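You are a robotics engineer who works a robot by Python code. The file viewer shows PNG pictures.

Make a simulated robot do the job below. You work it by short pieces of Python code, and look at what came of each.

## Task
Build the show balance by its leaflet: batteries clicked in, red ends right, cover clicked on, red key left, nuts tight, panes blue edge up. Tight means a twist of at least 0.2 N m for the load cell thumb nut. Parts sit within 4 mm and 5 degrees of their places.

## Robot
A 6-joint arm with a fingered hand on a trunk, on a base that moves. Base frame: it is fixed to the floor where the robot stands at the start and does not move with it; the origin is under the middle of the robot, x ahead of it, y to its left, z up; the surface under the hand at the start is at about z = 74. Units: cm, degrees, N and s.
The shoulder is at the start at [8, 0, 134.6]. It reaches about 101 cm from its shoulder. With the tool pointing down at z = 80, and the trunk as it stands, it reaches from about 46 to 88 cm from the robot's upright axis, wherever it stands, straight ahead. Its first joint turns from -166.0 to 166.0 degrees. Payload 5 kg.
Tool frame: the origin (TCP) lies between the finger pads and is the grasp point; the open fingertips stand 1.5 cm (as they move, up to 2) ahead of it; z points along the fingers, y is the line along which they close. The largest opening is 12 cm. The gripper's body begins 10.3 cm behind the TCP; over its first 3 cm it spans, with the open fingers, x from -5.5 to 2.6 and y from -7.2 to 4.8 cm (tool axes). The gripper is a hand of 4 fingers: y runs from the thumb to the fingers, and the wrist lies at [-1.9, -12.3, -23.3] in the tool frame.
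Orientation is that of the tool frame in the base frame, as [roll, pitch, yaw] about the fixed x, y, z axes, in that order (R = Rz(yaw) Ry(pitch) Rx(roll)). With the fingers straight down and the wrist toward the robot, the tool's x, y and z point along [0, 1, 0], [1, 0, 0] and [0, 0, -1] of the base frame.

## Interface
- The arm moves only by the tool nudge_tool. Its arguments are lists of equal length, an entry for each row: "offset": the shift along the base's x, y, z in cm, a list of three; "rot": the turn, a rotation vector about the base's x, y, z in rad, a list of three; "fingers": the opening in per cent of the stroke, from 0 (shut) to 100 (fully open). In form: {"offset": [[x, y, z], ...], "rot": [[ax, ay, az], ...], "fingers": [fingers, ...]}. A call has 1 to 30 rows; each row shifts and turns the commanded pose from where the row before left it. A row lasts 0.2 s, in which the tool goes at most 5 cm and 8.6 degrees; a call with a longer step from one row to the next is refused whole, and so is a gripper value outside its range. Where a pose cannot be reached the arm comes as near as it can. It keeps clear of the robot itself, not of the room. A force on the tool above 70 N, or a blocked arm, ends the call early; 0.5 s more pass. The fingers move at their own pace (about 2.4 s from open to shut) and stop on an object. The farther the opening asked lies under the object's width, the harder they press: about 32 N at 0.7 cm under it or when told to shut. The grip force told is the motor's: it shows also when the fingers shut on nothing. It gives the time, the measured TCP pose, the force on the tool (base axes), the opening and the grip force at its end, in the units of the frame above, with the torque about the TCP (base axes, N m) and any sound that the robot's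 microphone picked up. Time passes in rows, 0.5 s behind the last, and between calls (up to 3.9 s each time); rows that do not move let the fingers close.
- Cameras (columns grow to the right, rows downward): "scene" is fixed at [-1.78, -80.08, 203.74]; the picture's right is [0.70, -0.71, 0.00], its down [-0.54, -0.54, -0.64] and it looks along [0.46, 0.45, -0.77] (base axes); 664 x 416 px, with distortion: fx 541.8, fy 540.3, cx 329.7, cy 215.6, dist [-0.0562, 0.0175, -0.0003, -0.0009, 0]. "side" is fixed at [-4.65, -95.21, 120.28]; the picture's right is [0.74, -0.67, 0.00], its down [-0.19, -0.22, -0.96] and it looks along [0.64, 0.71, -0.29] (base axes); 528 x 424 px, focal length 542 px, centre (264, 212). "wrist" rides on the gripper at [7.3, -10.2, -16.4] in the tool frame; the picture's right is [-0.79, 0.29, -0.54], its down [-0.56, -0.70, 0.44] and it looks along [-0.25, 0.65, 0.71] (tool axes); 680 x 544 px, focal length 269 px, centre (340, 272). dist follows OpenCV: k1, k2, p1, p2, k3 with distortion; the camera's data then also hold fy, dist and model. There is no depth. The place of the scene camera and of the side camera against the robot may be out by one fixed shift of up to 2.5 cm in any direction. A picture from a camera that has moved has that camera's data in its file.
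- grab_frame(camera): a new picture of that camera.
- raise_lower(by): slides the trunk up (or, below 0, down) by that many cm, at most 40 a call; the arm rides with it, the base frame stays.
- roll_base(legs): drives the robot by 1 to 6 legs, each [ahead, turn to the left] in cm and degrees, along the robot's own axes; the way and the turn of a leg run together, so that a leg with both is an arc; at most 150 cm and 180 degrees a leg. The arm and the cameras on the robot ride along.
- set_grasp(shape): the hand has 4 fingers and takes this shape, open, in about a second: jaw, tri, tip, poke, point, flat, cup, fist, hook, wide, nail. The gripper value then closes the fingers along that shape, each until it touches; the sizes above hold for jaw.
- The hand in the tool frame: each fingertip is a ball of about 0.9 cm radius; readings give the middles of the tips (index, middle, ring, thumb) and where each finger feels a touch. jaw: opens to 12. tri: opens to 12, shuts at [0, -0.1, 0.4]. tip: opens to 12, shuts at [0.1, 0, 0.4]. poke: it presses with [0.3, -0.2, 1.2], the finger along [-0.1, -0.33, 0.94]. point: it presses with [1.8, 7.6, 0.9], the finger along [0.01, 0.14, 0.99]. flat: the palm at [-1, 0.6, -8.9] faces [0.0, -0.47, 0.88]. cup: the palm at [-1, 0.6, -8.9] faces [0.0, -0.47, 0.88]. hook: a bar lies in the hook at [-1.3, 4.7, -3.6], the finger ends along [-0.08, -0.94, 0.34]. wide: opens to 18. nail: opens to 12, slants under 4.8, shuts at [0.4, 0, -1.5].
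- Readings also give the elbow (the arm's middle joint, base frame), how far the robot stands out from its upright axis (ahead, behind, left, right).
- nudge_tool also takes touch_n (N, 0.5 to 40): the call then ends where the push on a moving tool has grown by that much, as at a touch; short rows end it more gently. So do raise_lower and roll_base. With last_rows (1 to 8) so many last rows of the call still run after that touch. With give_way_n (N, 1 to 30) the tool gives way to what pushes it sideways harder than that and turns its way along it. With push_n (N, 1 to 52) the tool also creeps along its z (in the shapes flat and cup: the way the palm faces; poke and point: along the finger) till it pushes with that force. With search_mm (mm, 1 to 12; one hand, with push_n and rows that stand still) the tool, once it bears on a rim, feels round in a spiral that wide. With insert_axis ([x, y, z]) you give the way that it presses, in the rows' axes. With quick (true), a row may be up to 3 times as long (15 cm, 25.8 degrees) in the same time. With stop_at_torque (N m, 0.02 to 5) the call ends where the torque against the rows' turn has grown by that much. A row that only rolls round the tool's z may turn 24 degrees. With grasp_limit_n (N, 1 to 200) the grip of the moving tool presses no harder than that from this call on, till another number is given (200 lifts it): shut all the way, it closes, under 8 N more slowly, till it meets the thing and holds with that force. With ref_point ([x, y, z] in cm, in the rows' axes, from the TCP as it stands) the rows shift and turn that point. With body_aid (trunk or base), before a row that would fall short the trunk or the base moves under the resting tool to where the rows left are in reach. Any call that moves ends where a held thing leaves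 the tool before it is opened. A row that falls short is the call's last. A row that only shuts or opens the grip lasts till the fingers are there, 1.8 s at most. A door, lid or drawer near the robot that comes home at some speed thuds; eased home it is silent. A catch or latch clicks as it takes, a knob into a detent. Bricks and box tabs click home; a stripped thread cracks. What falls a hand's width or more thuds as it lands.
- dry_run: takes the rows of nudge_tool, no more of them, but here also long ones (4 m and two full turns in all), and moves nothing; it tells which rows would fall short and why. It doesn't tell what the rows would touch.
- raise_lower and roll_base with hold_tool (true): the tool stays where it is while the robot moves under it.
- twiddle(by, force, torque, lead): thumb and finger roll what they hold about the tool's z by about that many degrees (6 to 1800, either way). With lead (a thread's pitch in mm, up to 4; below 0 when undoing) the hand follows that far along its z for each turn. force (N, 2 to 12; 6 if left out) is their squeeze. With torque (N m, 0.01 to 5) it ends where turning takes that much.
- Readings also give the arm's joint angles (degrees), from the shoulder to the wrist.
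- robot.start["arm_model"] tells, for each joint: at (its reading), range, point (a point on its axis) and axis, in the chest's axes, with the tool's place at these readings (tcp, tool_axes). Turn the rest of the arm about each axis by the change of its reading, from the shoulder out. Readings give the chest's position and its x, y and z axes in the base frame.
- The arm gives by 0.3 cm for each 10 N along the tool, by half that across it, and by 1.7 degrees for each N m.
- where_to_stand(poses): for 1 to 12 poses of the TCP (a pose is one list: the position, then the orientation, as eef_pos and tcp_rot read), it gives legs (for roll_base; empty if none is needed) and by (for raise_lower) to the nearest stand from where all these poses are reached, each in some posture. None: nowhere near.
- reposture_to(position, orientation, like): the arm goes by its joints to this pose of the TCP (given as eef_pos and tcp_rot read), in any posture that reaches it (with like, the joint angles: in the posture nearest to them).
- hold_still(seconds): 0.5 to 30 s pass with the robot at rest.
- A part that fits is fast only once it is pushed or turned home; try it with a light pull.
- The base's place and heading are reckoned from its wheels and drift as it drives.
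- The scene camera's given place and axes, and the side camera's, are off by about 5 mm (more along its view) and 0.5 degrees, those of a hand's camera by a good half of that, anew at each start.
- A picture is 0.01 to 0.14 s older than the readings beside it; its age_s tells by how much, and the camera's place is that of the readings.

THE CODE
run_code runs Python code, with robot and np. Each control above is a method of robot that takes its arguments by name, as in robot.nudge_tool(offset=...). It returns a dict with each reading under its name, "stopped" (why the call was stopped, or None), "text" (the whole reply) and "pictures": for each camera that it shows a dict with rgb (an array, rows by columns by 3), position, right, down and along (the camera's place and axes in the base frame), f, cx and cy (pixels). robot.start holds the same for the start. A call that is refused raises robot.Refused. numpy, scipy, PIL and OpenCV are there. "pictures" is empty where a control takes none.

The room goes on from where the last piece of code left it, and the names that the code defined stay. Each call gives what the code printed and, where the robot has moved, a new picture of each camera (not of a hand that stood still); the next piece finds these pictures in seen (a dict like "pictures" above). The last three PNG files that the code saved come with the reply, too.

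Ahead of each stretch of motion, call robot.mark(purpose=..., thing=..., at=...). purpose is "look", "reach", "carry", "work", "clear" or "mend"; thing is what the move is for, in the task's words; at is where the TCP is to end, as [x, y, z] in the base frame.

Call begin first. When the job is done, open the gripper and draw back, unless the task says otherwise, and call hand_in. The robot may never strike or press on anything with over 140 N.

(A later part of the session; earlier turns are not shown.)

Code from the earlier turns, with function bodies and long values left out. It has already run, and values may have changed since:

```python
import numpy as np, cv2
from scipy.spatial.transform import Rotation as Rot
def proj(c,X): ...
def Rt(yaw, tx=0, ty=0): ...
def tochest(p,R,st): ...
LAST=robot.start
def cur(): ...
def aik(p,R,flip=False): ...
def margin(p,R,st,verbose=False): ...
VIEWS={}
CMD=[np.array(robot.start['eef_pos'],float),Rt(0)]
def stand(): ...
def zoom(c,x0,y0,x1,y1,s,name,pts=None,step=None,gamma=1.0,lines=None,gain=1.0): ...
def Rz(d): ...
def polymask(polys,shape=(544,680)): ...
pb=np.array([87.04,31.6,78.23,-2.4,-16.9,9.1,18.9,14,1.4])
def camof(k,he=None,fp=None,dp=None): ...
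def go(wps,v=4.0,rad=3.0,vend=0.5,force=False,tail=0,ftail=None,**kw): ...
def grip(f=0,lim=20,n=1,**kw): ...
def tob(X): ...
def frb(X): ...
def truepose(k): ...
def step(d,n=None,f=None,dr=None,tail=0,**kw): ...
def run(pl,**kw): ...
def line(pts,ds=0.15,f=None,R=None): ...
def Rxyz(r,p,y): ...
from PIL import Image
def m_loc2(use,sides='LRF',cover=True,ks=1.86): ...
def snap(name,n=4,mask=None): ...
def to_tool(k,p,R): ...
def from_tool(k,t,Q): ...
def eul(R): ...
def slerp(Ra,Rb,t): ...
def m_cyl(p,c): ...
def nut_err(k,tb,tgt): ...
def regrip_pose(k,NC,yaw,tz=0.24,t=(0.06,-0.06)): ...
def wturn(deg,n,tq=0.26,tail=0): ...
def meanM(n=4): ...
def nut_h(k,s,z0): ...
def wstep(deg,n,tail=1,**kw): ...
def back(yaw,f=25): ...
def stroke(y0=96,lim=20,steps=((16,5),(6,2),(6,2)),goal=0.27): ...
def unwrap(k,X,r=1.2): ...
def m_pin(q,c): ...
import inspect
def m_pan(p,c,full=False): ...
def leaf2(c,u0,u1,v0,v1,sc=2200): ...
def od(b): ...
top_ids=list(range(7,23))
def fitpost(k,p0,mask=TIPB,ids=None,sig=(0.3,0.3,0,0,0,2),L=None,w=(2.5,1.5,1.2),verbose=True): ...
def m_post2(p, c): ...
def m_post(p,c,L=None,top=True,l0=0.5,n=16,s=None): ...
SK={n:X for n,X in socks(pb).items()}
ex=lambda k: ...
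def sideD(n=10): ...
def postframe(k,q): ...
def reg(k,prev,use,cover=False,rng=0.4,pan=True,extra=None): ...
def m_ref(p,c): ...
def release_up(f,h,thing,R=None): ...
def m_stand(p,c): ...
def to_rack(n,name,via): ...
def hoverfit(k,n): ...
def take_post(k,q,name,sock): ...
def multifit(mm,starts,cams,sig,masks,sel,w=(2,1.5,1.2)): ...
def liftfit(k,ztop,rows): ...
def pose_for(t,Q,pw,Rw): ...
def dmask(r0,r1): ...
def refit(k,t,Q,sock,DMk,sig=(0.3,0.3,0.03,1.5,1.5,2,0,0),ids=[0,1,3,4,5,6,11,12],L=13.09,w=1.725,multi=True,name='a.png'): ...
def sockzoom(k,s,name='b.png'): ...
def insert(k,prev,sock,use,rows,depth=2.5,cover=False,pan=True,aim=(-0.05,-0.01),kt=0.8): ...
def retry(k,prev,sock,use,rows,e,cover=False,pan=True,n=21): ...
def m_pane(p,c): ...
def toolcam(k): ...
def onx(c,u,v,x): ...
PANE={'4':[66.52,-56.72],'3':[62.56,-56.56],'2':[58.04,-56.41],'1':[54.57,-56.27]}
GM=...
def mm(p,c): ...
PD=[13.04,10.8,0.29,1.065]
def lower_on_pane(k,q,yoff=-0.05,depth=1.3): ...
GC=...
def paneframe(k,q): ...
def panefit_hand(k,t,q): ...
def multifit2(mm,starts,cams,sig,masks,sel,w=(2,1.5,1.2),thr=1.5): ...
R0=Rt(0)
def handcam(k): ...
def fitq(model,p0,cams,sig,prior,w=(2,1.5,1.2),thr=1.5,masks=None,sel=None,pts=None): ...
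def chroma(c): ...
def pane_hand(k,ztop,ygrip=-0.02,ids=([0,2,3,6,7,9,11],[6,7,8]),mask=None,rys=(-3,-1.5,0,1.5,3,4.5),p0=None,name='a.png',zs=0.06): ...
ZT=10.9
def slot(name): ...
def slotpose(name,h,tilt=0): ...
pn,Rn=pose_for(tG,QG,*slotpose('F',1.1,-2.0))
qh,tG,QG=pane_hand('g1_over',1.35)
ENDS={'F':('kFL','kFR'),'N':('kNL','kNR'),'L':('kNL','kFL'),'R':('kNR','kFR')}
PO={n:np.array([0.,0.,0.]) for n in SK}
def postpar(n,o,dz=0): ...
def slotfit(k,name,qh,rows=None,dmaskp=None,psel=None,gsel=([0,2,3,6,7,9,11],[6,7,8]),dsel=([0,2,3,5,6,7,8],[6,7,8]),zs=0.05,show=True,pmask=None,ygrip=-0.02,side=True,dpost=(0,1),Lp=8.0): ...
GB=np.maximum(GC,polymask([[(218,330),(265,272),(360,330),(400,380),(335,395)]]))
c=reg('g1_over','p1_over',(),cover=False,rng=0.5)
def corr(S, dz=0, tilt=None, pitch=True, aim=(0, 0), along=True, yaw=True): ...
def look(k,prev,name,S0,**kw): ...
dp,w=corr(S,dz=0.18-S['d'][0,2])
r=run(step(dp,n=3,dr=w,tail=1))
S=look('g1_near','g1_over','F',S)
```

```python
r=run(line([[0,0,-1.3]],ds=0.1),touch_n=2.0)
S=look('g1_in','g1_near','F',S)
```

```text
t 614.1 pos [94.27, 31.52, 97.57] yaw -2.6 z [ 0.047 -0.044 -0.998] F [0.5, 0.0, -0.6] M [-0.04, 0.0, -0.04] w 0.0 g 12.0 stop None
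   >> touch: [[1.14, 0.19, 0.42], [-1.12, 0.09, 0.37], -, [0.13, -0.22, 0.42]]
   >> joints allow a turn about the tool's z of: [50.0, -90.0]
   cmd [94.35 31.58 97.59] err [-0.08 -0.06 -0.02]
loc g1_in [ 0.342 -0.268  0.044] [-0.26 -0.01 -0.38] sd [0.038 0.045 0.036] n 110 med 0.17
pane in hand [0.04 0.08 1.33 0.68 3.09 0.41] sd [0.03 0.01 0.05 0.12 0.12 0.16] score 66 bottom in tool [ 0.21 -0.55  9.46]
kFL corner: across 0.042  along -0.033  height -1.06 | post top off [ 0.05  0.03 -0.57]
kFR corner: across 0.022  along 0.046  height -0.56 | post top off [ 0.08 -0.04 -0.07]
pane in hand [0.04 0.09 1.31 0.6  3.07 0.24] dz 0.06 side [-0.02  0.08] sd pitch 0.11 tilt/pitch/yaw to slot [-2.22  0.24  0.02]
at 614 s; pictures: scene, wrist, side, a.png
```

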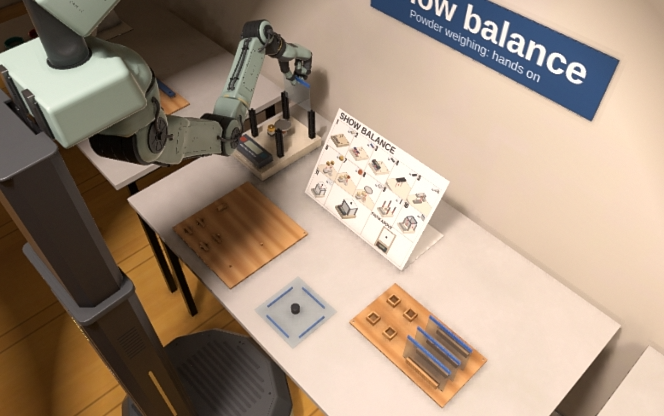

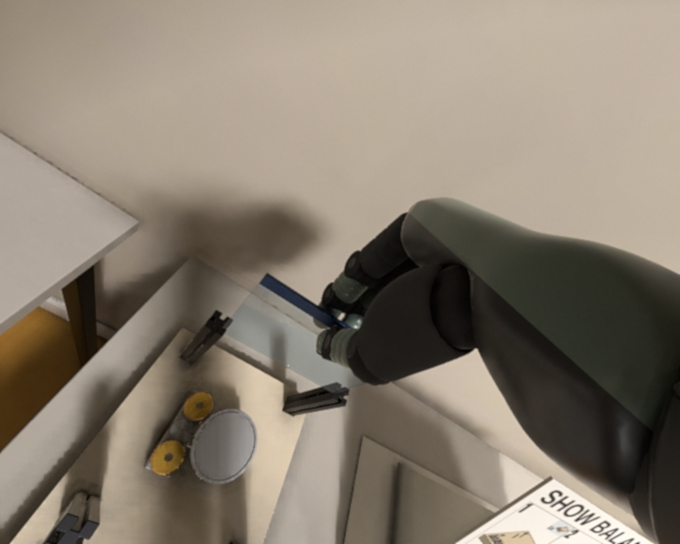

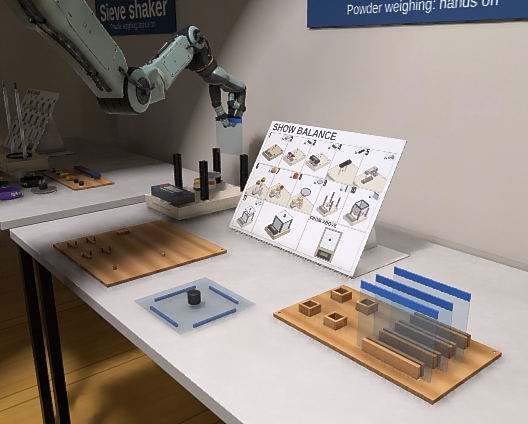

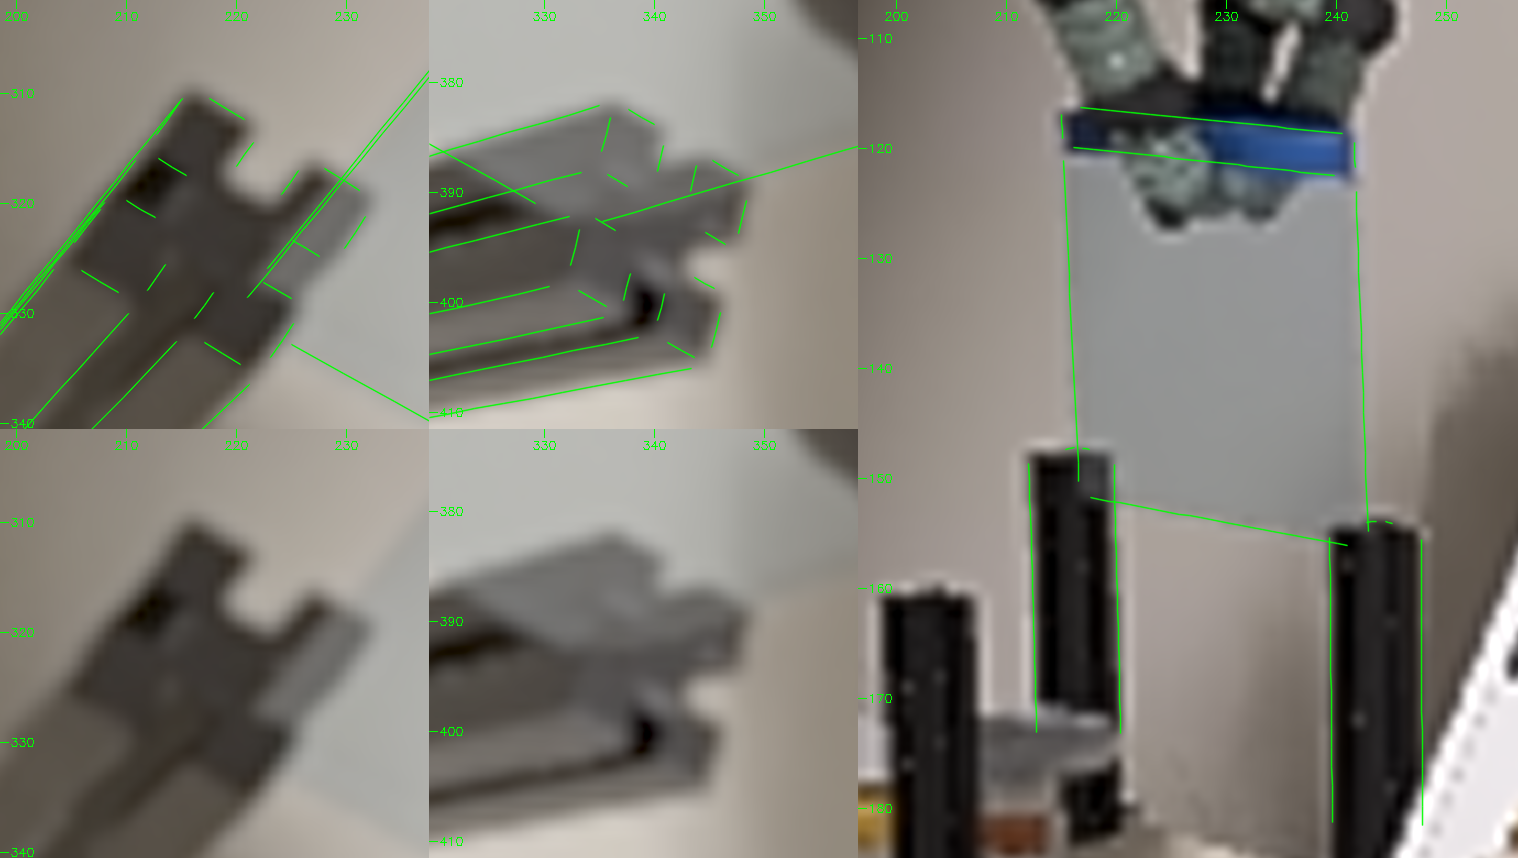

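```python
def slide(S,extra=0.35):
    dp,w=corr(S,dz=-1.2,tilt=0); h=ZT+S['dz']+S['d'][:,2].mean()-1.2
    pl=step(dp,n=4,dr=w); p1,R1,_=pl[-1]; _,Rs=slotpose(S['name'],0); off=Rs.T@(Rz(pb[3])@np.r_[(S['A'][:2]+S['B'][:2])/2,0]); z=0
    while z<h+extra-1e-6:
        z+=0.5 if z<h-1.1 else 0.15
        pl.append((p1-[0,0,z]-Rs@off*0.5*min(z/h,1),R1,0))
    print('rows',len(pl),'to go',round(h,2))
    if len(pl)>30: 
        r=run(pl[:len(pl)-10],touch_n=3.0)
        if r['stopped']: return r
        pl=pl[-10:]
    return run(pl,touch_n=3.0)
r=slide(S); print(r['fingertips'])
snap('g1_down',n=6,mask=GB); reg('g1_down','g1_in',(),rng=0.4)
qh,t_,Q_=pane_hand('g1_down',S['qh'][2],p0=S['qh'],rys=(-1,0,1),ids=([0,2,3,9,11],[8]))
pB,RB=from_tool('g1_down',t_,Q_); print('bottom',tob(pB).round(2),eul(Rz(pb[3]).T@RB).round(2))
```

```text
shift [-0.091 -0.369 -1.197] turn [ 2.2  -0.35  0.09]
rows 29 to go 8.95
t 620.4 pos [94.21, 31.12, 87.54] yaw -2.8 z [ 0.052 -0.008 -0.999] F [-0.7, -0.3, 1.7] M [0.01, -0.01, 0.03] w 0.0 g 12.3 stop stopped in row 29: the force on the tool changed by as much as was asked; the commanded pose now lies on the row's line, as far along as the tool got
   >> touch: [[1.23, 0.08, 0.4], [-1.02, 0.11, 0.42], -, [0.17, -0.24, 0.34]]
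   >> joints allow a turn about the tool's z of: [40.0, -80.0]
   >> stopped in row 29: the force on the tool changed by as much as was asked; the commanded pose now lies on the row's line, as far along as the tool got
[[1.23, 0.68, 0.51], [-1.0, 0.82, 0.41], [-3.37, -0.49, -7.78], [0.08, -0.91, 0.32]]
loc g1_down [ 0.333 -0.237 -0.004] [-0.32 -0.02 -0.38] sd [0.015 0.021 0.028] n 76 med 0.20
pane in hand [0.07 0.06 1.32 0.85 2.64 0.67] sd [0.04 0.02 0.05 1.5  0.2  0.7 ] score 35 bottom in tool [ 0.22 -0.43  9.47]
bottom [7.18 0.01 0.02] [ 0.19 -0.44  0.42]
at 620 s; pictures: scene, wrist, side, a.png
```

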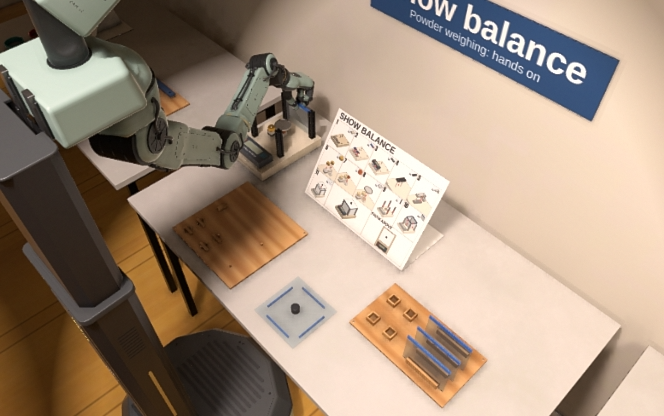

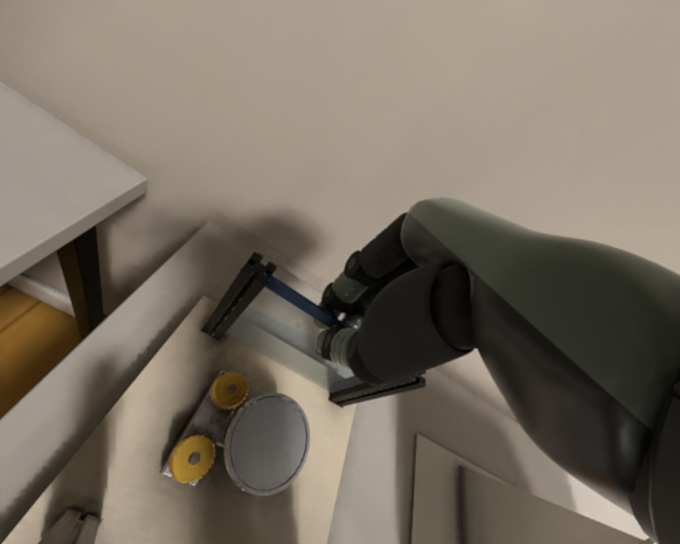

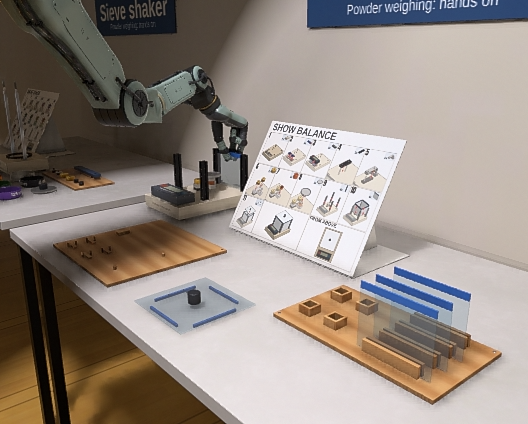

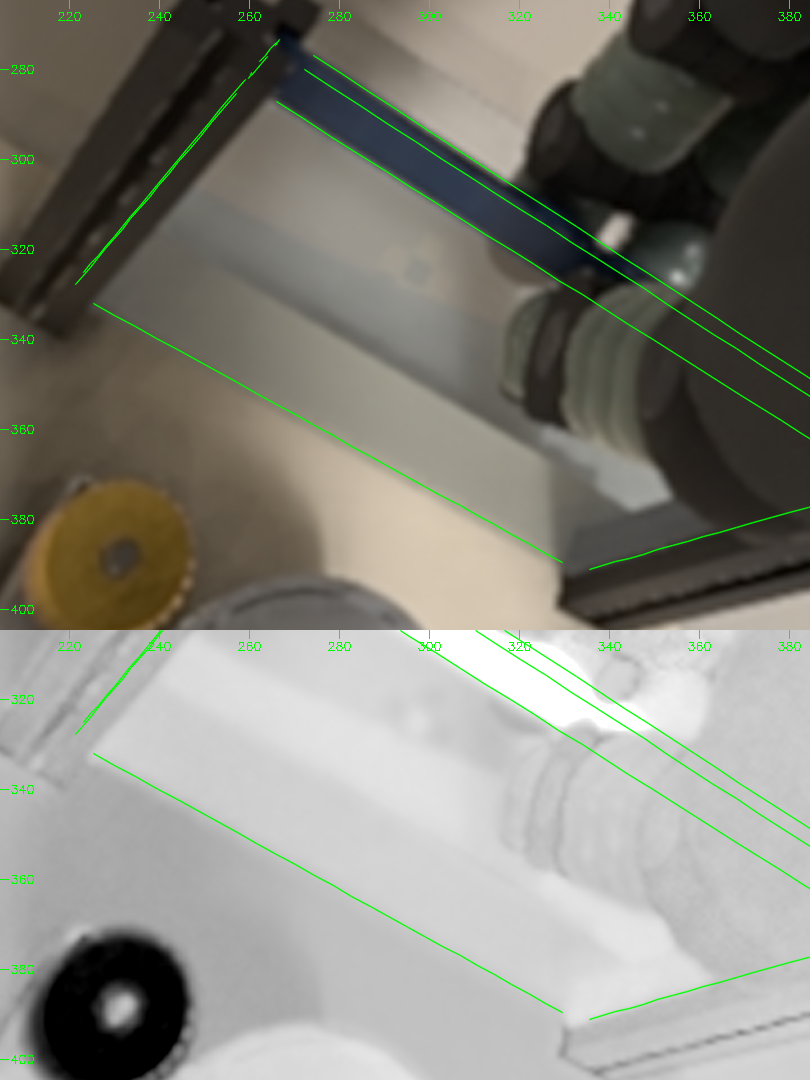

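```python
def release_pane(thing,R,h=5.0):
    robot.mark(purpose='clear',thing=thing,at=(CMD[0]+[0,0,h]).round(1).tolist())
    p0=CMD[0].copy()+[0,0,0.05]; Ra=CMD[1]
    zs=[0,0,0.3,1.2,2.6,h-1.0,h]; fs=[8,14,16,16,16,16,16]; ts=[0,0,0,0.1,0.4,0.8,1]
    return run([(p0+[0,0,z],slerp(Ra,R,t),ff) for z,ff,t in zip(zs,fs,ts)])
r=release_pane('first pane',Rt(-2.6))
snap('g1_done',mask=GM)
def to_pane(n,thing,via,dx=0.1):
    x,y=PANE[n]; robot.mark(purpose='reach',thing=thing,at=[x,y,84.3])
    r=go(via+[(np.array([x+1,y+14,91.5]),Rt(-2.2),9),(np.array([x+dx,y,88.2]),Rt(-2.2),9)],v=4.8,rad=8,tail=2); print(r['fingertips'])
def pane_hover(k,n):
    snap(k,mask=GM); c=camof(k)
    st=[np.r_[PANE[n][0]+dx,PANE[n][1],85.64,0,ry,-2.2,PD] for dx in (-0.25,0,0.25) for ry in (-1.2,1.5)]
    q=multifit2(m_pane,st,[c],[0.3,0.3,0,0,1,0.5,0,0,0,0],[GM],[[0,2,3,5,6,7,9,11]],thr=2.5)
    print('in tool',to_tool(k,q[:3],np.eye(3))[0].round(2))
    zoom(c,150,260,420,480,4,'a.png',gamma=0.8,lines=m_pane(q,c)); return q
to_pane('3','second pane',[(np.array([73,15,94.0]),Rt(-2.4),13)])
q=pane_hover('g2_hover','3')
zoom(camof('g1_done'),130,220,450,544,3,'b.png',gamma=0.7)
```

```text
t 623.2 pos [94.32, 31.11, 92.69] yaw -2.8 z [-0.002  0.002 -1.   ] F [-0.7, 0.0, 0.4] M [-0.05, 0.01, -0.01] w 1.91 g 0.1 stop None
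   >> joints allow a turn about the tool's z of: [50.0, -80.0]
   cmd [94.22 31.22 92.59] err [ 0.1  -0.11  0.1 ]
rows 27 min margin -27.2 at 5; every row is in reach
t 628.9 pos [62.7, -56.6, 88.23] yaw -2.3 z [ 0.     0.002 -1.   ] F [0.7, -0.2, 0.7] M [0.01, 0.01, -0.03] w 1.1 g 0.1 stop None
   >> mean force: [0.08, 0.27, 0.1]
   >> joints allow a turn about the tool's z of: [160.0, -30.0]
   cmd [ 62.66 -56.56  88.2 ] err [ 0.04 -0.04  0.03]
[[1.04, 1.39, 0.46], [-1.07, 1.37, 0.56], [-3.26, -0.93, -6.58], [-0.05, -1.62, 0.27]]
best score 54.3
fit [ 62.495 -56.588  85.64    0.      1.308  -2.304  13.04   10.8     0.29
   1.065] sd [0.014 0.008 0.    0.    0.257 0.164 0.    0.    0.    0.   ] n [66] med [0.18]
in tool [-0.07 -0.16  2.48]
at 629 s; pictures: scene, wrist, side, a.png, b.png
```

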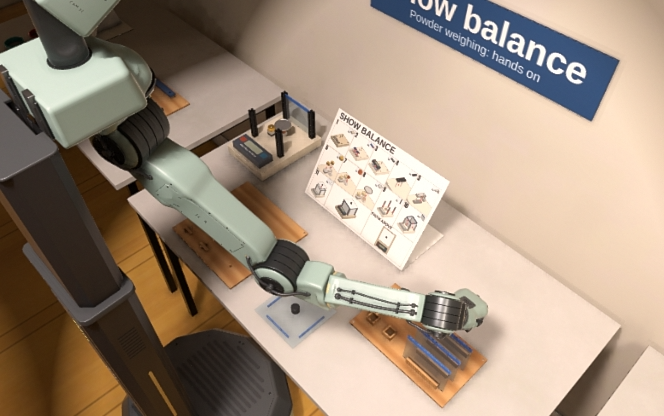

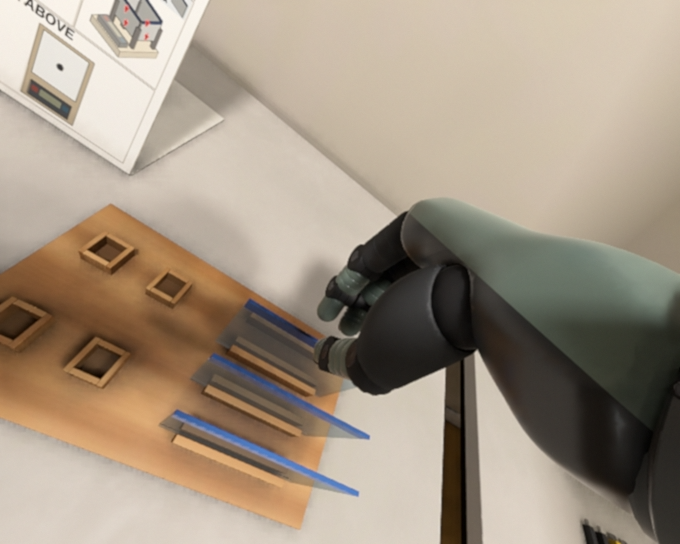

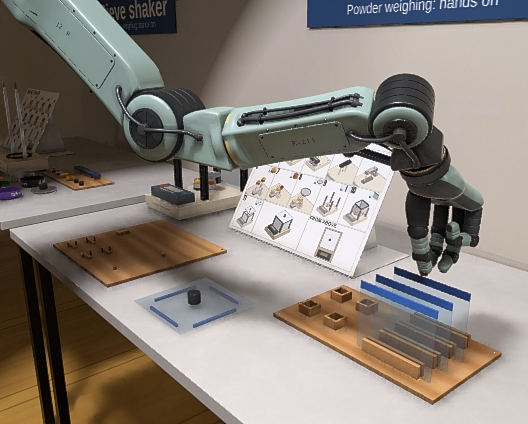

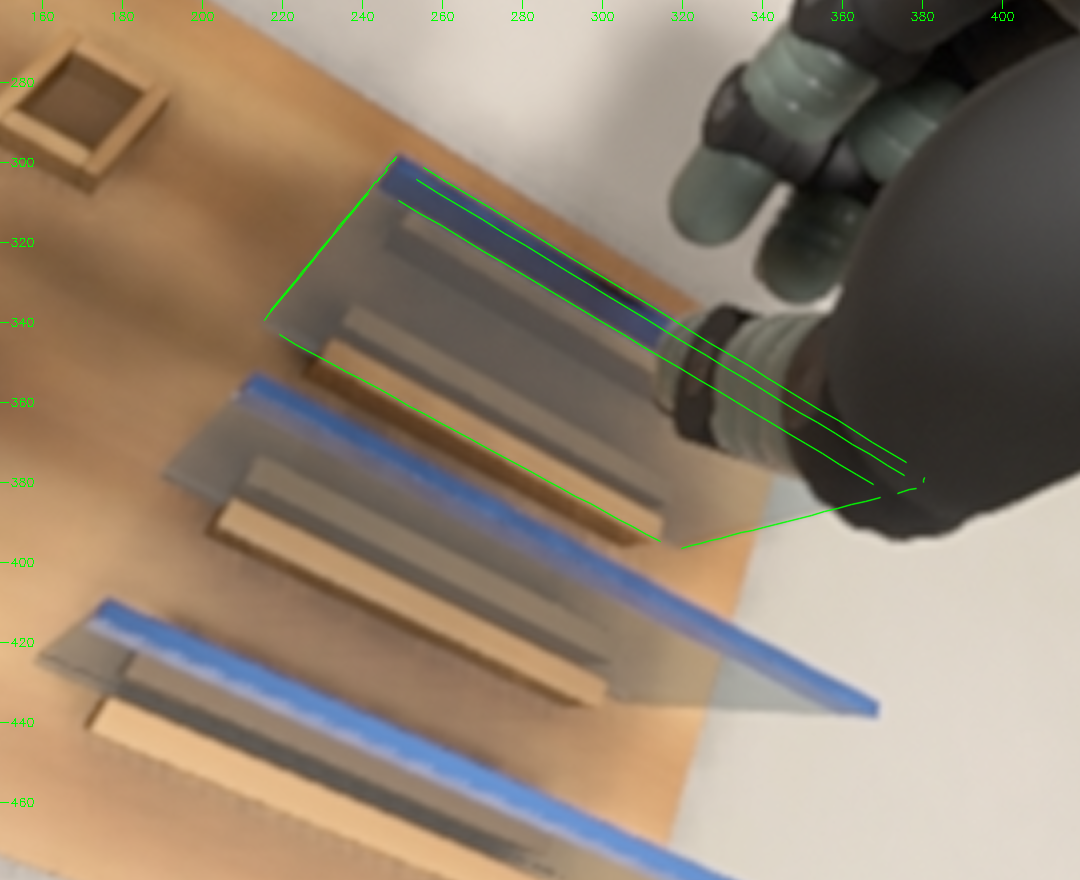

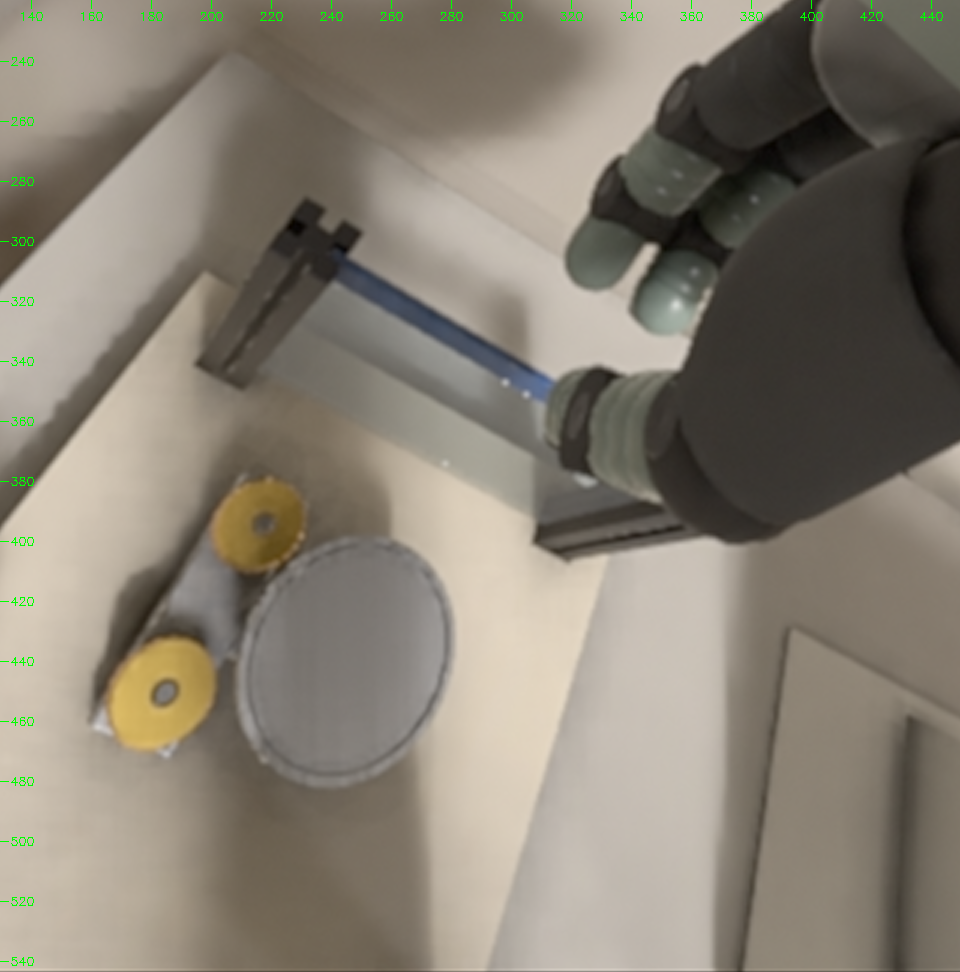

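```python
st=stand()
for p,y in (((88,27,93),-2.5),((84,24,93.5),-2.5),((87.4,38.6,99.5),87.1),((87.4,38.6,101),87.1),((86.8,24.6,99.5),87.1)):
    print(p,round(margin(np.array(p,float),Rt(y),st,True),1))
```

```text
[ -26.  -46.   90.  -37.  160. -135.  -84.   11.    0.    1.] [ 29.7  10.8 -33. ] 59.8 [ 43. -22. 125. 183.   2.  86.  14.  56.  42.]
(88, 27, 93) -21.8
[ -25.  -53.   90.  -26.  156. -138.  -91.   11.    0.    1.] [ 26.5   8.8 -35.3] 55.0 [ 58. -25. 128. 172.   6.  79.   7.  50.  37.]
(84, 24, 93.5) -25.1
[ -22.  -24.   90.  -68. -180.  -78. -101.   11.    0.    1.] [ 40.3  13.  -21.4] 69.7 [ 14.  35.  68. 214. -18.  69.  36.  78.  65.]
(87.4, 38.6, 99.5) -17.6
[ -22.  -24.   90.  -67. -179.  -79. -104.   11.    0.    1.] [ 40.6  13.1 -21. ] 69.4 [ 15.  34.  69. 213. -17.  66.  36.  78.  66.]
(87.4, 38.6, 101) -17.4
[ -10.  -32.   90.  -52. -173.  -82. -112.   11.    0.    1.] [ 39.    5.7 -26. ] 65.2 [ 27.  31.  72. 198. -11.  58.  28.  75.  56.]
(86.8, 24.6, 99.5) -10.9
at 629 s; pictures: none, as the robot has not moved
```

```python
am=robot.start['arm_model']; print(type(am), am.keys() if isinstance(am,dict) else len(am)); print(am)
```

```text
<class 'dict'> dict_keys(['at', 'range', 'point', 'axis', 'slides', 'tcp', 'tool_axes'])
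{'at': [-32.64, 20.37, 0.0, 124.14, -20.31, -110.86, 19.58], 'range': [[-164.0, 164.0], [-66.0, 124.0], [0.0, 0.0], [2.0, 147.0], [-164.0, 164.0], [-115.0, 115.0], [-172.0, 172.0]], 'point': [[7.99, -0.01, 10.51], [7.99, -0.01, 0.01], [11.57, 2.28, -11.44], [22.98, 9.59, -36.81], [30.95, 14.7, -30.2], [42.25, 21.93, -11.38], [46.46, 21.94, -16.97]], 'axis': [[0.0001, 0.0001, -1.0], [0.5394, -0.8421, 0.0], [0.0, 0.0, 0.0], [0.5394, -0.8421, 0.0], [0.4888, 0.3131, 0.8143], [0.2679, -0.9422, 0.2014], [0.6018, 0.0003, -0.7987]], 'slides': [False, False, False, False, False, False, False], 'tcp': [54.54, 23.89, -34.68], 'tool_axes': [[-0.0002, 1.0, 0.0003], [1.0, 0.0002, 0.0], [0.0, 0.0003, -1.0]]}
at 629 s; pictures: none, as the robot has not moved
```

```python
_q0=np.array(am['at'],float); _R0=np.array(am['tool_axes'],float).T
src=inspect.getsource(aik).replace('q0','_q0').replace('R0.T','_R0.T')
exec(src,globals())
p,R=cur(); print(aik(*tochest(p,R,stand()))[0].round(1), LAST['joint angles'])
st=stand()
for p,y in (((88,27,93),-2.5),((87.4,38.6,99.5),87.1),((87.4,38.6,101),87.1),((87.4,38.6,87.5),87.1),((86.8,24.6,99.5),87.1),((86.8,24.6,87.5),87.1)):
    print(p,round(margin(np.array(p,float),Rt(y),st,True),1))
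for p in ((66,-20,95),(69,0,98),(72,14,100.5),(78,22,100.5),(83,30,100.5)):
    print(p,[ (y,round(margin(np.array(p,float),Rt(y),st))) for y in (0,15,30,45,60,75,87)])
```

```text
[ 67.7  39.9   0.   62.2  33.1 -85.2 -62.5] [67.5, 39.8, 0.0, 62.2, 33.1, -85.2, -62.5]
[-26.  31.   0.  87. -17. -85.  26.] [ 29.7  10.8 -33. ] 59.8 [ 43.  28.  75.  59. 145. 144.  91.  56.  42.]
(88, 27, 93) 28.4
[-22.  53.   0.  56.  33. -91. -59.] [ 40.3  13.  -21.4] 69.7 [ 14.  22.  81.  90. 129. 111. 113.  78.  65.]
(87.4, 38.6, 99.5) 13.7
[-22.  54.   0.  57.  33. -92. -58.] [ 40.6  13.1 -21. ] 69.4 [ 15.  21.  82.  89. 129. 112. 114.  78.  66.]
(87.4, 38.6, 101) 14.6
[-22.  52.   0.  38.  34. -75. -69.] [ 39.8  12.8 -22.3] 73.1 [  4.  38.  65. 108. 128. 101. 112.  77.  63.]
(87.4, 38.6, 87.5) 3.5
[ -10.   45.    0.   72.   37. -103.  -63.] [ 39.    5.7 -26. ] 65.2 [ 27.  10.  93.  74. 125. 107. 105.  75.  56.]
(86.8, 24.6, 99.5) 9.7
[-10.  41.   0.  59.  36. -90. -73.] [ 37.    5.3 -28.3] 68.8 [ 17.  23.  80.  87. 126.  97. 101.  71.  51.]
(86.8, 24.6, 87.5) 16.5
(66, -20, 95) [(0, 10), (15, 5), (30, -1), (45, -7), (60, -13), (75, -19), (87, -24)]
(69, 0, 98) [(0, 8), (15, 6), (30, 3), (45, -2), (60, -7), (75, -12), (87, -17)]
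(72, 14, 100.5) [(0, 4), (15, 5), (30, 5), (45, 2), (60, -1), (75, -6), (87, -10)]
(78, 22, 100.5) [(0, 9), (15, 11), (30, 11), (45, 10), (60, 7), (75, 3), (87, -1)]
(83, 30, 100.5) [(0, 15), (15, 18), (30, 18), (45, 18), (60, 16), (75, 12), (87, 9)]
at 629 s; pictures: none, as the robot has not moved
```

```python
def take_pane(k,q,thing,at,yoff=-0.1,depth=1.3):
    r,q2,t=lower_on_pane(k,q,yoff=yoff,depth=depth); assert not r['stopped']
    ft=r['fingertips']; assert ft[3][1]+0.75<t[1]<ft[0][1]-0.75
    r=grip(0,12,3)
    robot.mark(purpose='carry',thing=thing,at=at)
    p0=CMD[0].copy()
    r=run([(p0+[0,0,z],CMD[1],0) for z in (0.3,0.8,1.5,2.3,3.1,3.8,4.2)],touch_n=6); print(r['fingertips'])
    snap(k+'_lift',n=10,mask=GB)
    return pane_hand(k+'_lift',-t[2],name='b.png')
qh,tG,QG=take_pane('g2',q,'second pane into the left posts',[87.4,38.6,87.5])
```

```text
[-0.06 -0.06 -3.78]
t 630.9 pos [62.62, -56.64, 84.31] yaw -2.3 z [ 0.     0.002 -1.   ] F [-0.1, 0.4, 0.3] M [0.02, -0.04, 0.03] w 1.1 g 0.0 stop None
   >> joints allow a turn about the tool's z of: [150.0, -20.0]
   cmd [ 62.6  -56.62  84.42] err [ 0.02 -0.02 -0.11]
[[1.04, 1.39, 0.46], [-1.07, 1.37, 0.56], [-3.26, -0.93, -6.58], [-0.05, -1.62, 0.27]]
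fit [ 62.567 -56.608  85.64    0.      1.305  -2.321  13.04   10.8     0.29
   1.065] sd [0.024 0.008 0.    0.    0.348 0.27  0.    0.    0.    0.   ] n [50] med [0.16]
pane top in tool [ 0.05 -0.04 -1.34]
t 632.6 pos [62.63, -56.64, 84.29] yaw -2.3 z [ 0.     0.002 -1.   ] F [-0.4, 0.1, 0.4] M [0.02, -0.02, 0.04] w 0.13 g 11.9 stop None
   >> mean force: [-0.08, -0.21, 0.11]
   >> touch: [[1.1, 0.16, 0.39], [-1.22, 0.08, 0.39], -, [-0.02, -0.21, 0.29]]
   >> joints allow a turn about the tool's z of: [150.0, -20.0]
[[1.07, 0.78, 0.42], [-1.28, 0.82, 0.52], [-3.33, -0.68, -7.51], [0.02, -0.9, 0.25]]
t 634.8 pos [62.66, -56.75, 88.69] yaw -2.3 z [-0.  0. -1.] F [-0.7, 0.7, -0.9] M [0.0, -0.02, -0.01] w 0.12 g 11.9 stop None
   >> touch: [[1.08, 0.11, 0.37], [-1.32, 0.05, 0.33], -, [0.01, -0.22, 0.25]]
   >> joints allow a turn about the tool's z of: [160.0, -30.0]
   cmd [ 62.6  -56.62  88.62] err [ 0.06 -0.13  0.07]
[[1.07, 0.78, 0.42], [-1.28, 0.82, 0.52], [-3.3, -0.52, -7.86], [0.02, -0.9, 0.25]]
pane in hand [ 0.14  0.    1.38  0.21  5.25 -0.17] sd [0.03 0.01 0.05 0.1  0.13 0.19] score 75 bottom in tool [ 0.05 -0.85  9.37]
at 635 s; pictures: scene, wrist, side, a.png, b.png
```

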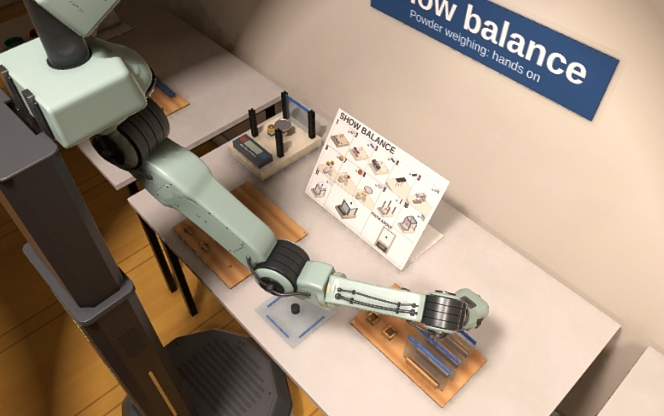

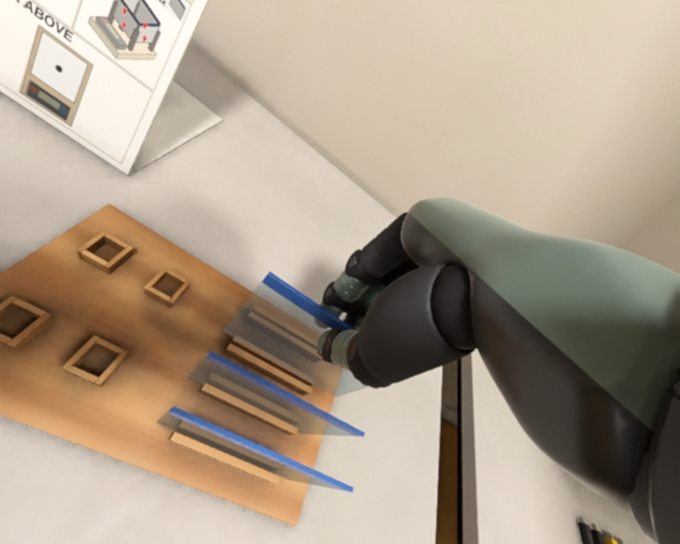

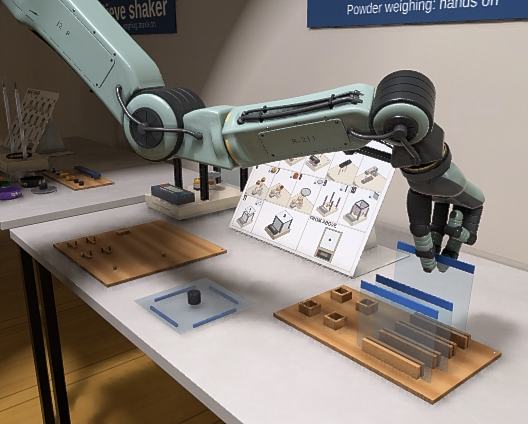

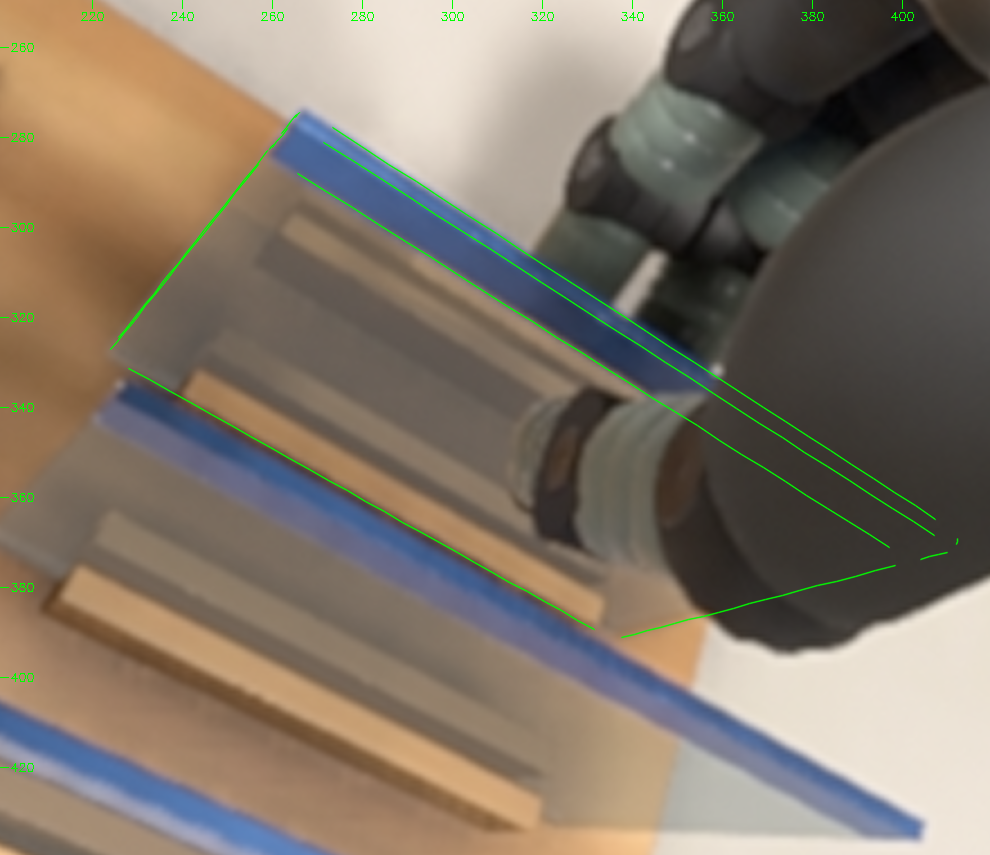

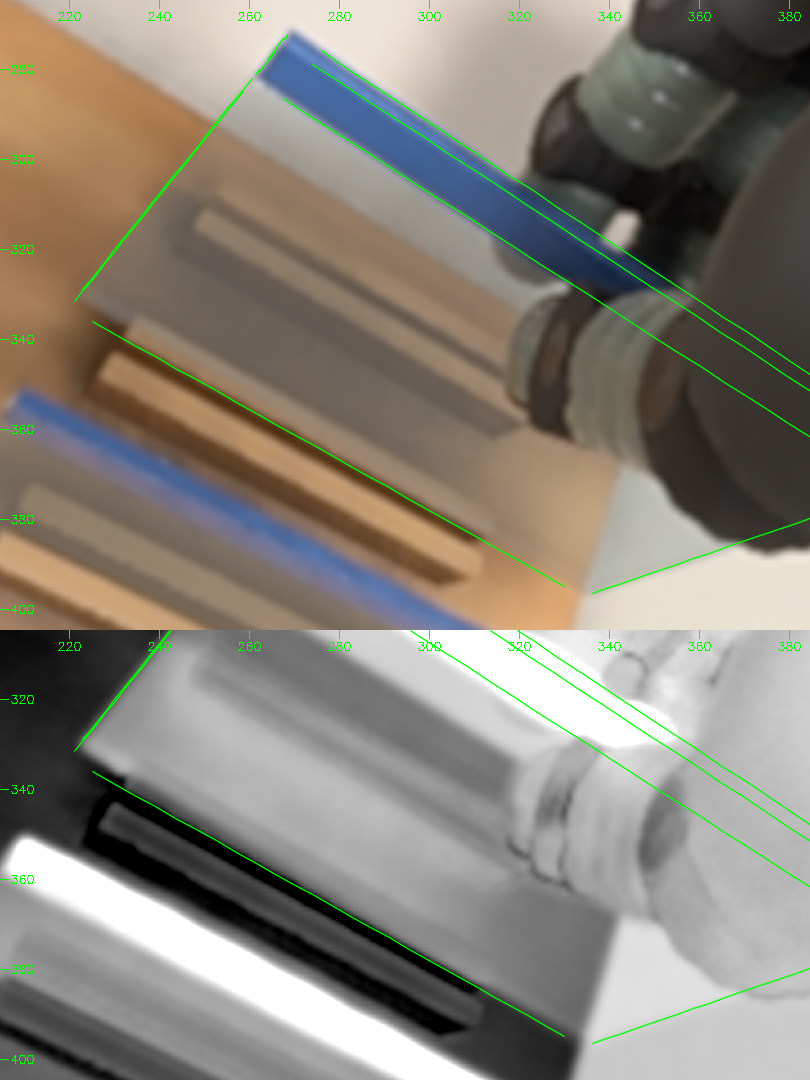

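```python
qh[4]=4.4; Rq=Rxyz(*qh[3:6]); tG=R0.T@(qh[:3]+Rq@[0,0,-PD[1]]); QG=R0.T@Rq
pn,Rn=pose_for(tG,QG,*slotpose('L',1.1,-2.0)); print(pn,eul(Rn@R0.T))
Ra=CMD[1].copy()
r=go([(np.array([64.5,-32,91.5]),slerp(Ra,Rn,0.02),0),(np.array([73,10,99.8]),slerp(Ra,Rn,0.27),0),(np.array([82.5,29,101.0]),slerp(Ra,Rn,0.78),0),(np.array([pn[0]-0.5,pn[1]-1.5,101.0]),Rn,0),(pn,Rn,0)],v=4.0,rad=6,tail=2)
print(r['fingertips'])
snap('g2_over',n=10,mask=GB); c=camof('g2_over')
qh,tG,QG=pane_hand('g2_over',1.36,rys=(1.5,3,4,5,6,7))
zoom(c,100,230,420,544,3.2,'b.png',gamma=0.8)
```

```text
[87.15296068 38.61057294 99.47302942] [-2.22952056 -4.39012996 87.45046433]
rows 33 min margin 8.0 at 17; every row is in reach
t 641.3 pos [86.86, 38.14, 100.01] yaw 87.5 z [ 0.04   0.075 -0.996] F [0.2, 0.0, -0.9] M [-0.01, 0.0, 0.01] w 0.12 g 12.1 stop None
   >> touch: [[1.12, 0.12, 0.41], [-1.11, 0.02, 0.45], -, [-0.12, -0.11, 0.26]]
   >> joints allow a turn about the tool's z of: [160.0, -30.0]
   cmd [ 86.96  38.03 100.06] err [-0.1   0.11 -0.05]
t 642.0 pos [87.2, 38.51, 99.37] yaw 87.4 z [ 0.04   0.08  -0.996] F [-0.7, -0.1, -0.4] M [0.0, 0.01, 0.02] w 0.12 g 12.1 stop None
   >> mean force: [0.12, -0.05, -0.7]
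   >> touch: [[1.08, 0.12, 0.38], [-0.99, 0.0, 0.37], -, [-0.13, -0.22, 0.3]]
   >> joints allow a turn about the tool's z of: [160.0, -30.0]
   cmd [87.15 38.61 99.47] err [ 0.05 -0.1  -0.1 ]
[[0.99, 0.77, 0.41], [-1.13, 0.72, 0.41], [-3.3, -0.52, -7.86], [-0.03, -1.05, 0.38]]
pane in hand [-0.   -0.03  1.37 -0.56  3.62 -2.17] sd [0.03 0.01 0.05 0.12 0.12 0.17] score 71 bottom in tool [-0.11 -0.69  9.41]
at 642 s; pictures: scene, wrist, side, a.png, b.png
```

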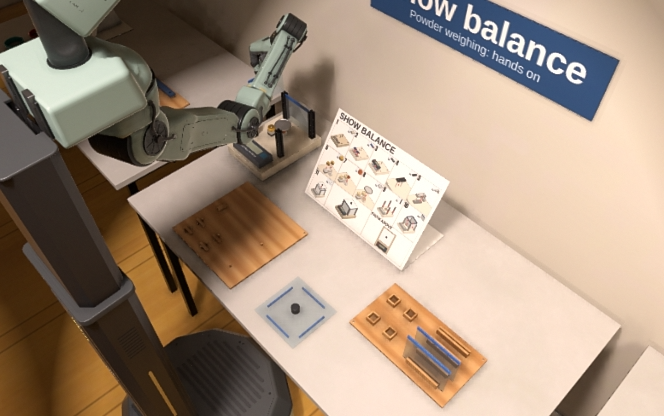

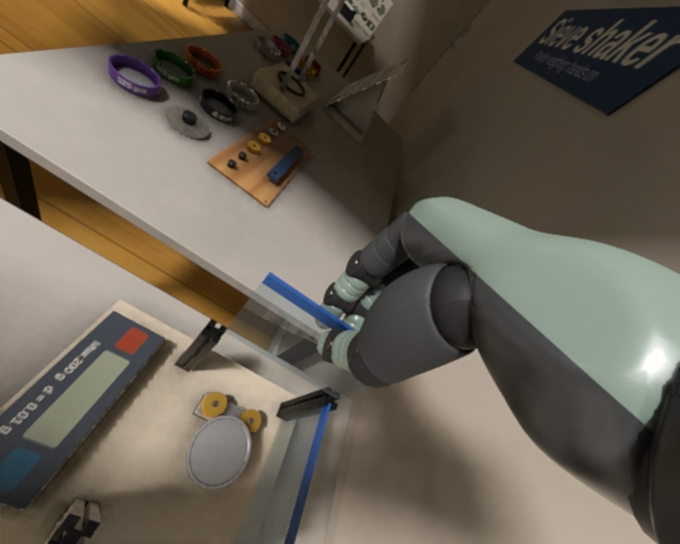

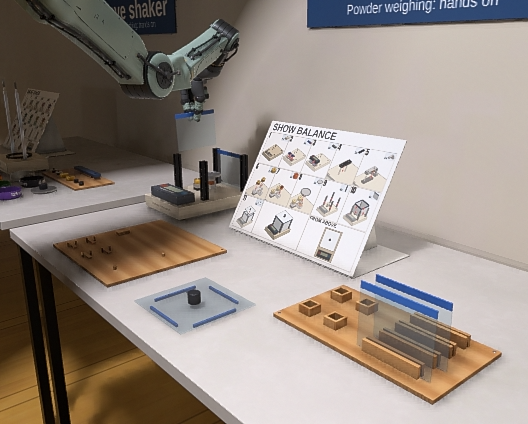

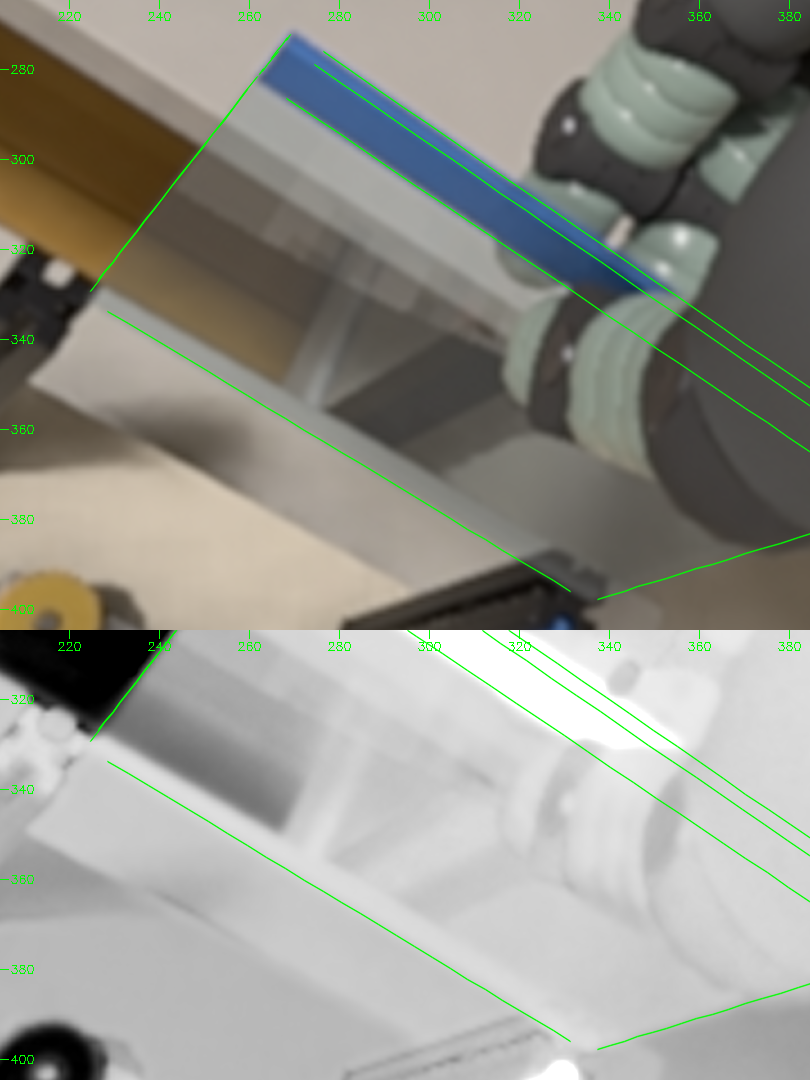

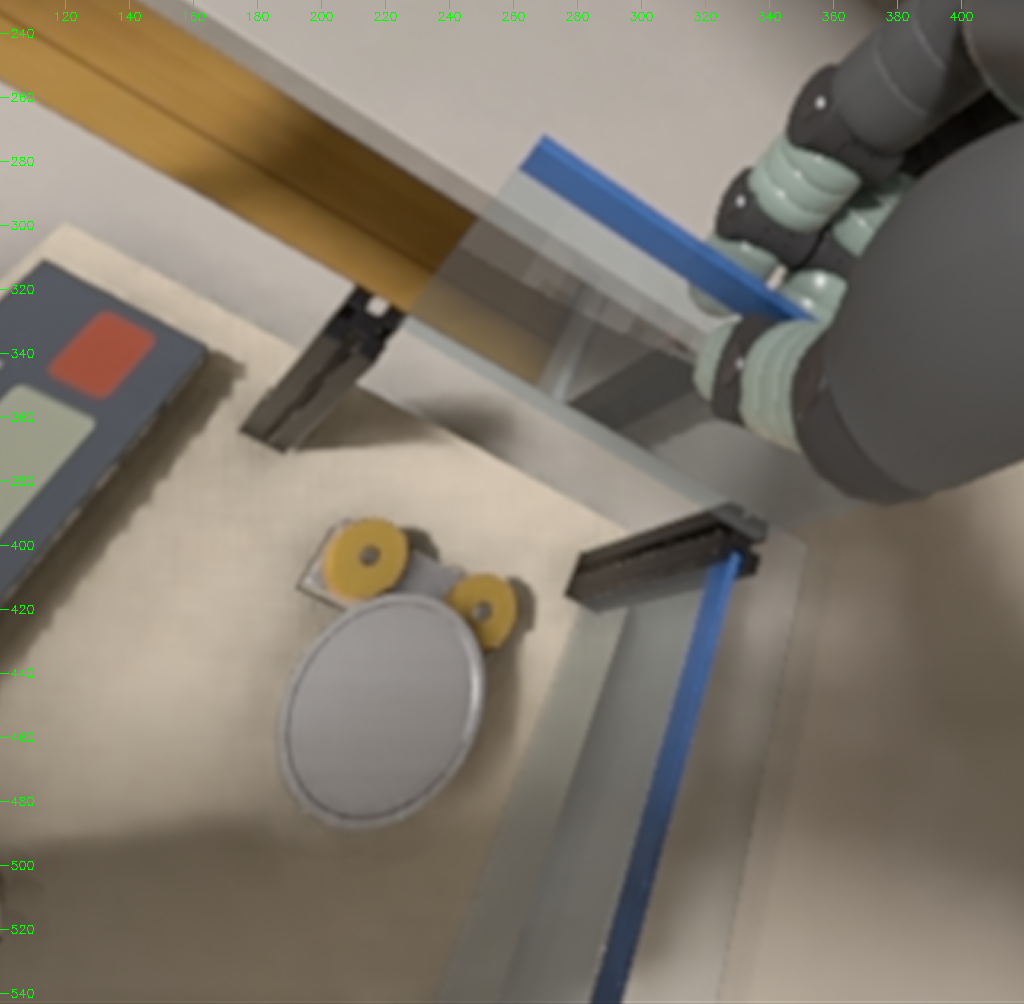

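```python
PO['kFL']=S['A'].copy(); PO['kFR']=S['B'].copy()
c=reg('g2_over',[0.37,-0.2,-0.07,0.001,-0.003,-0.006],(),cover=True,rng=0.5)
zoom(c,0,280,400,544,2.5,'b.png',gamma=0.7,lines=m_loc2((),'LRF',True)+ex('g2_over'))
S=slotfit('g2_over','L',qh)
```

```text
loc g2_over [ 0.279 -0.246 -0.051] [ 0.35 -0.31 -0.24] sd [0.041 0.046 0.022] n 177 med 0.12
kNL corner: across 0.248  along -0.192  height 0.71 | post top off [ 0.02 -0.02 -1.49]
kFL corner: across -0.279  along -0.112  height 1.38 | post top off [ 0.07 -0.02 -2.51]
pane in hand [ 0.01 -0.02  1.38 -0.63  3.65 -1.96] dz 0.02 side [-0.   0.1] sd pitch 0.11 tilt/pitch/yaw to slot [-2.92 -1.45 -2.23]
at 642 s; pictures: b.png, a.png
```

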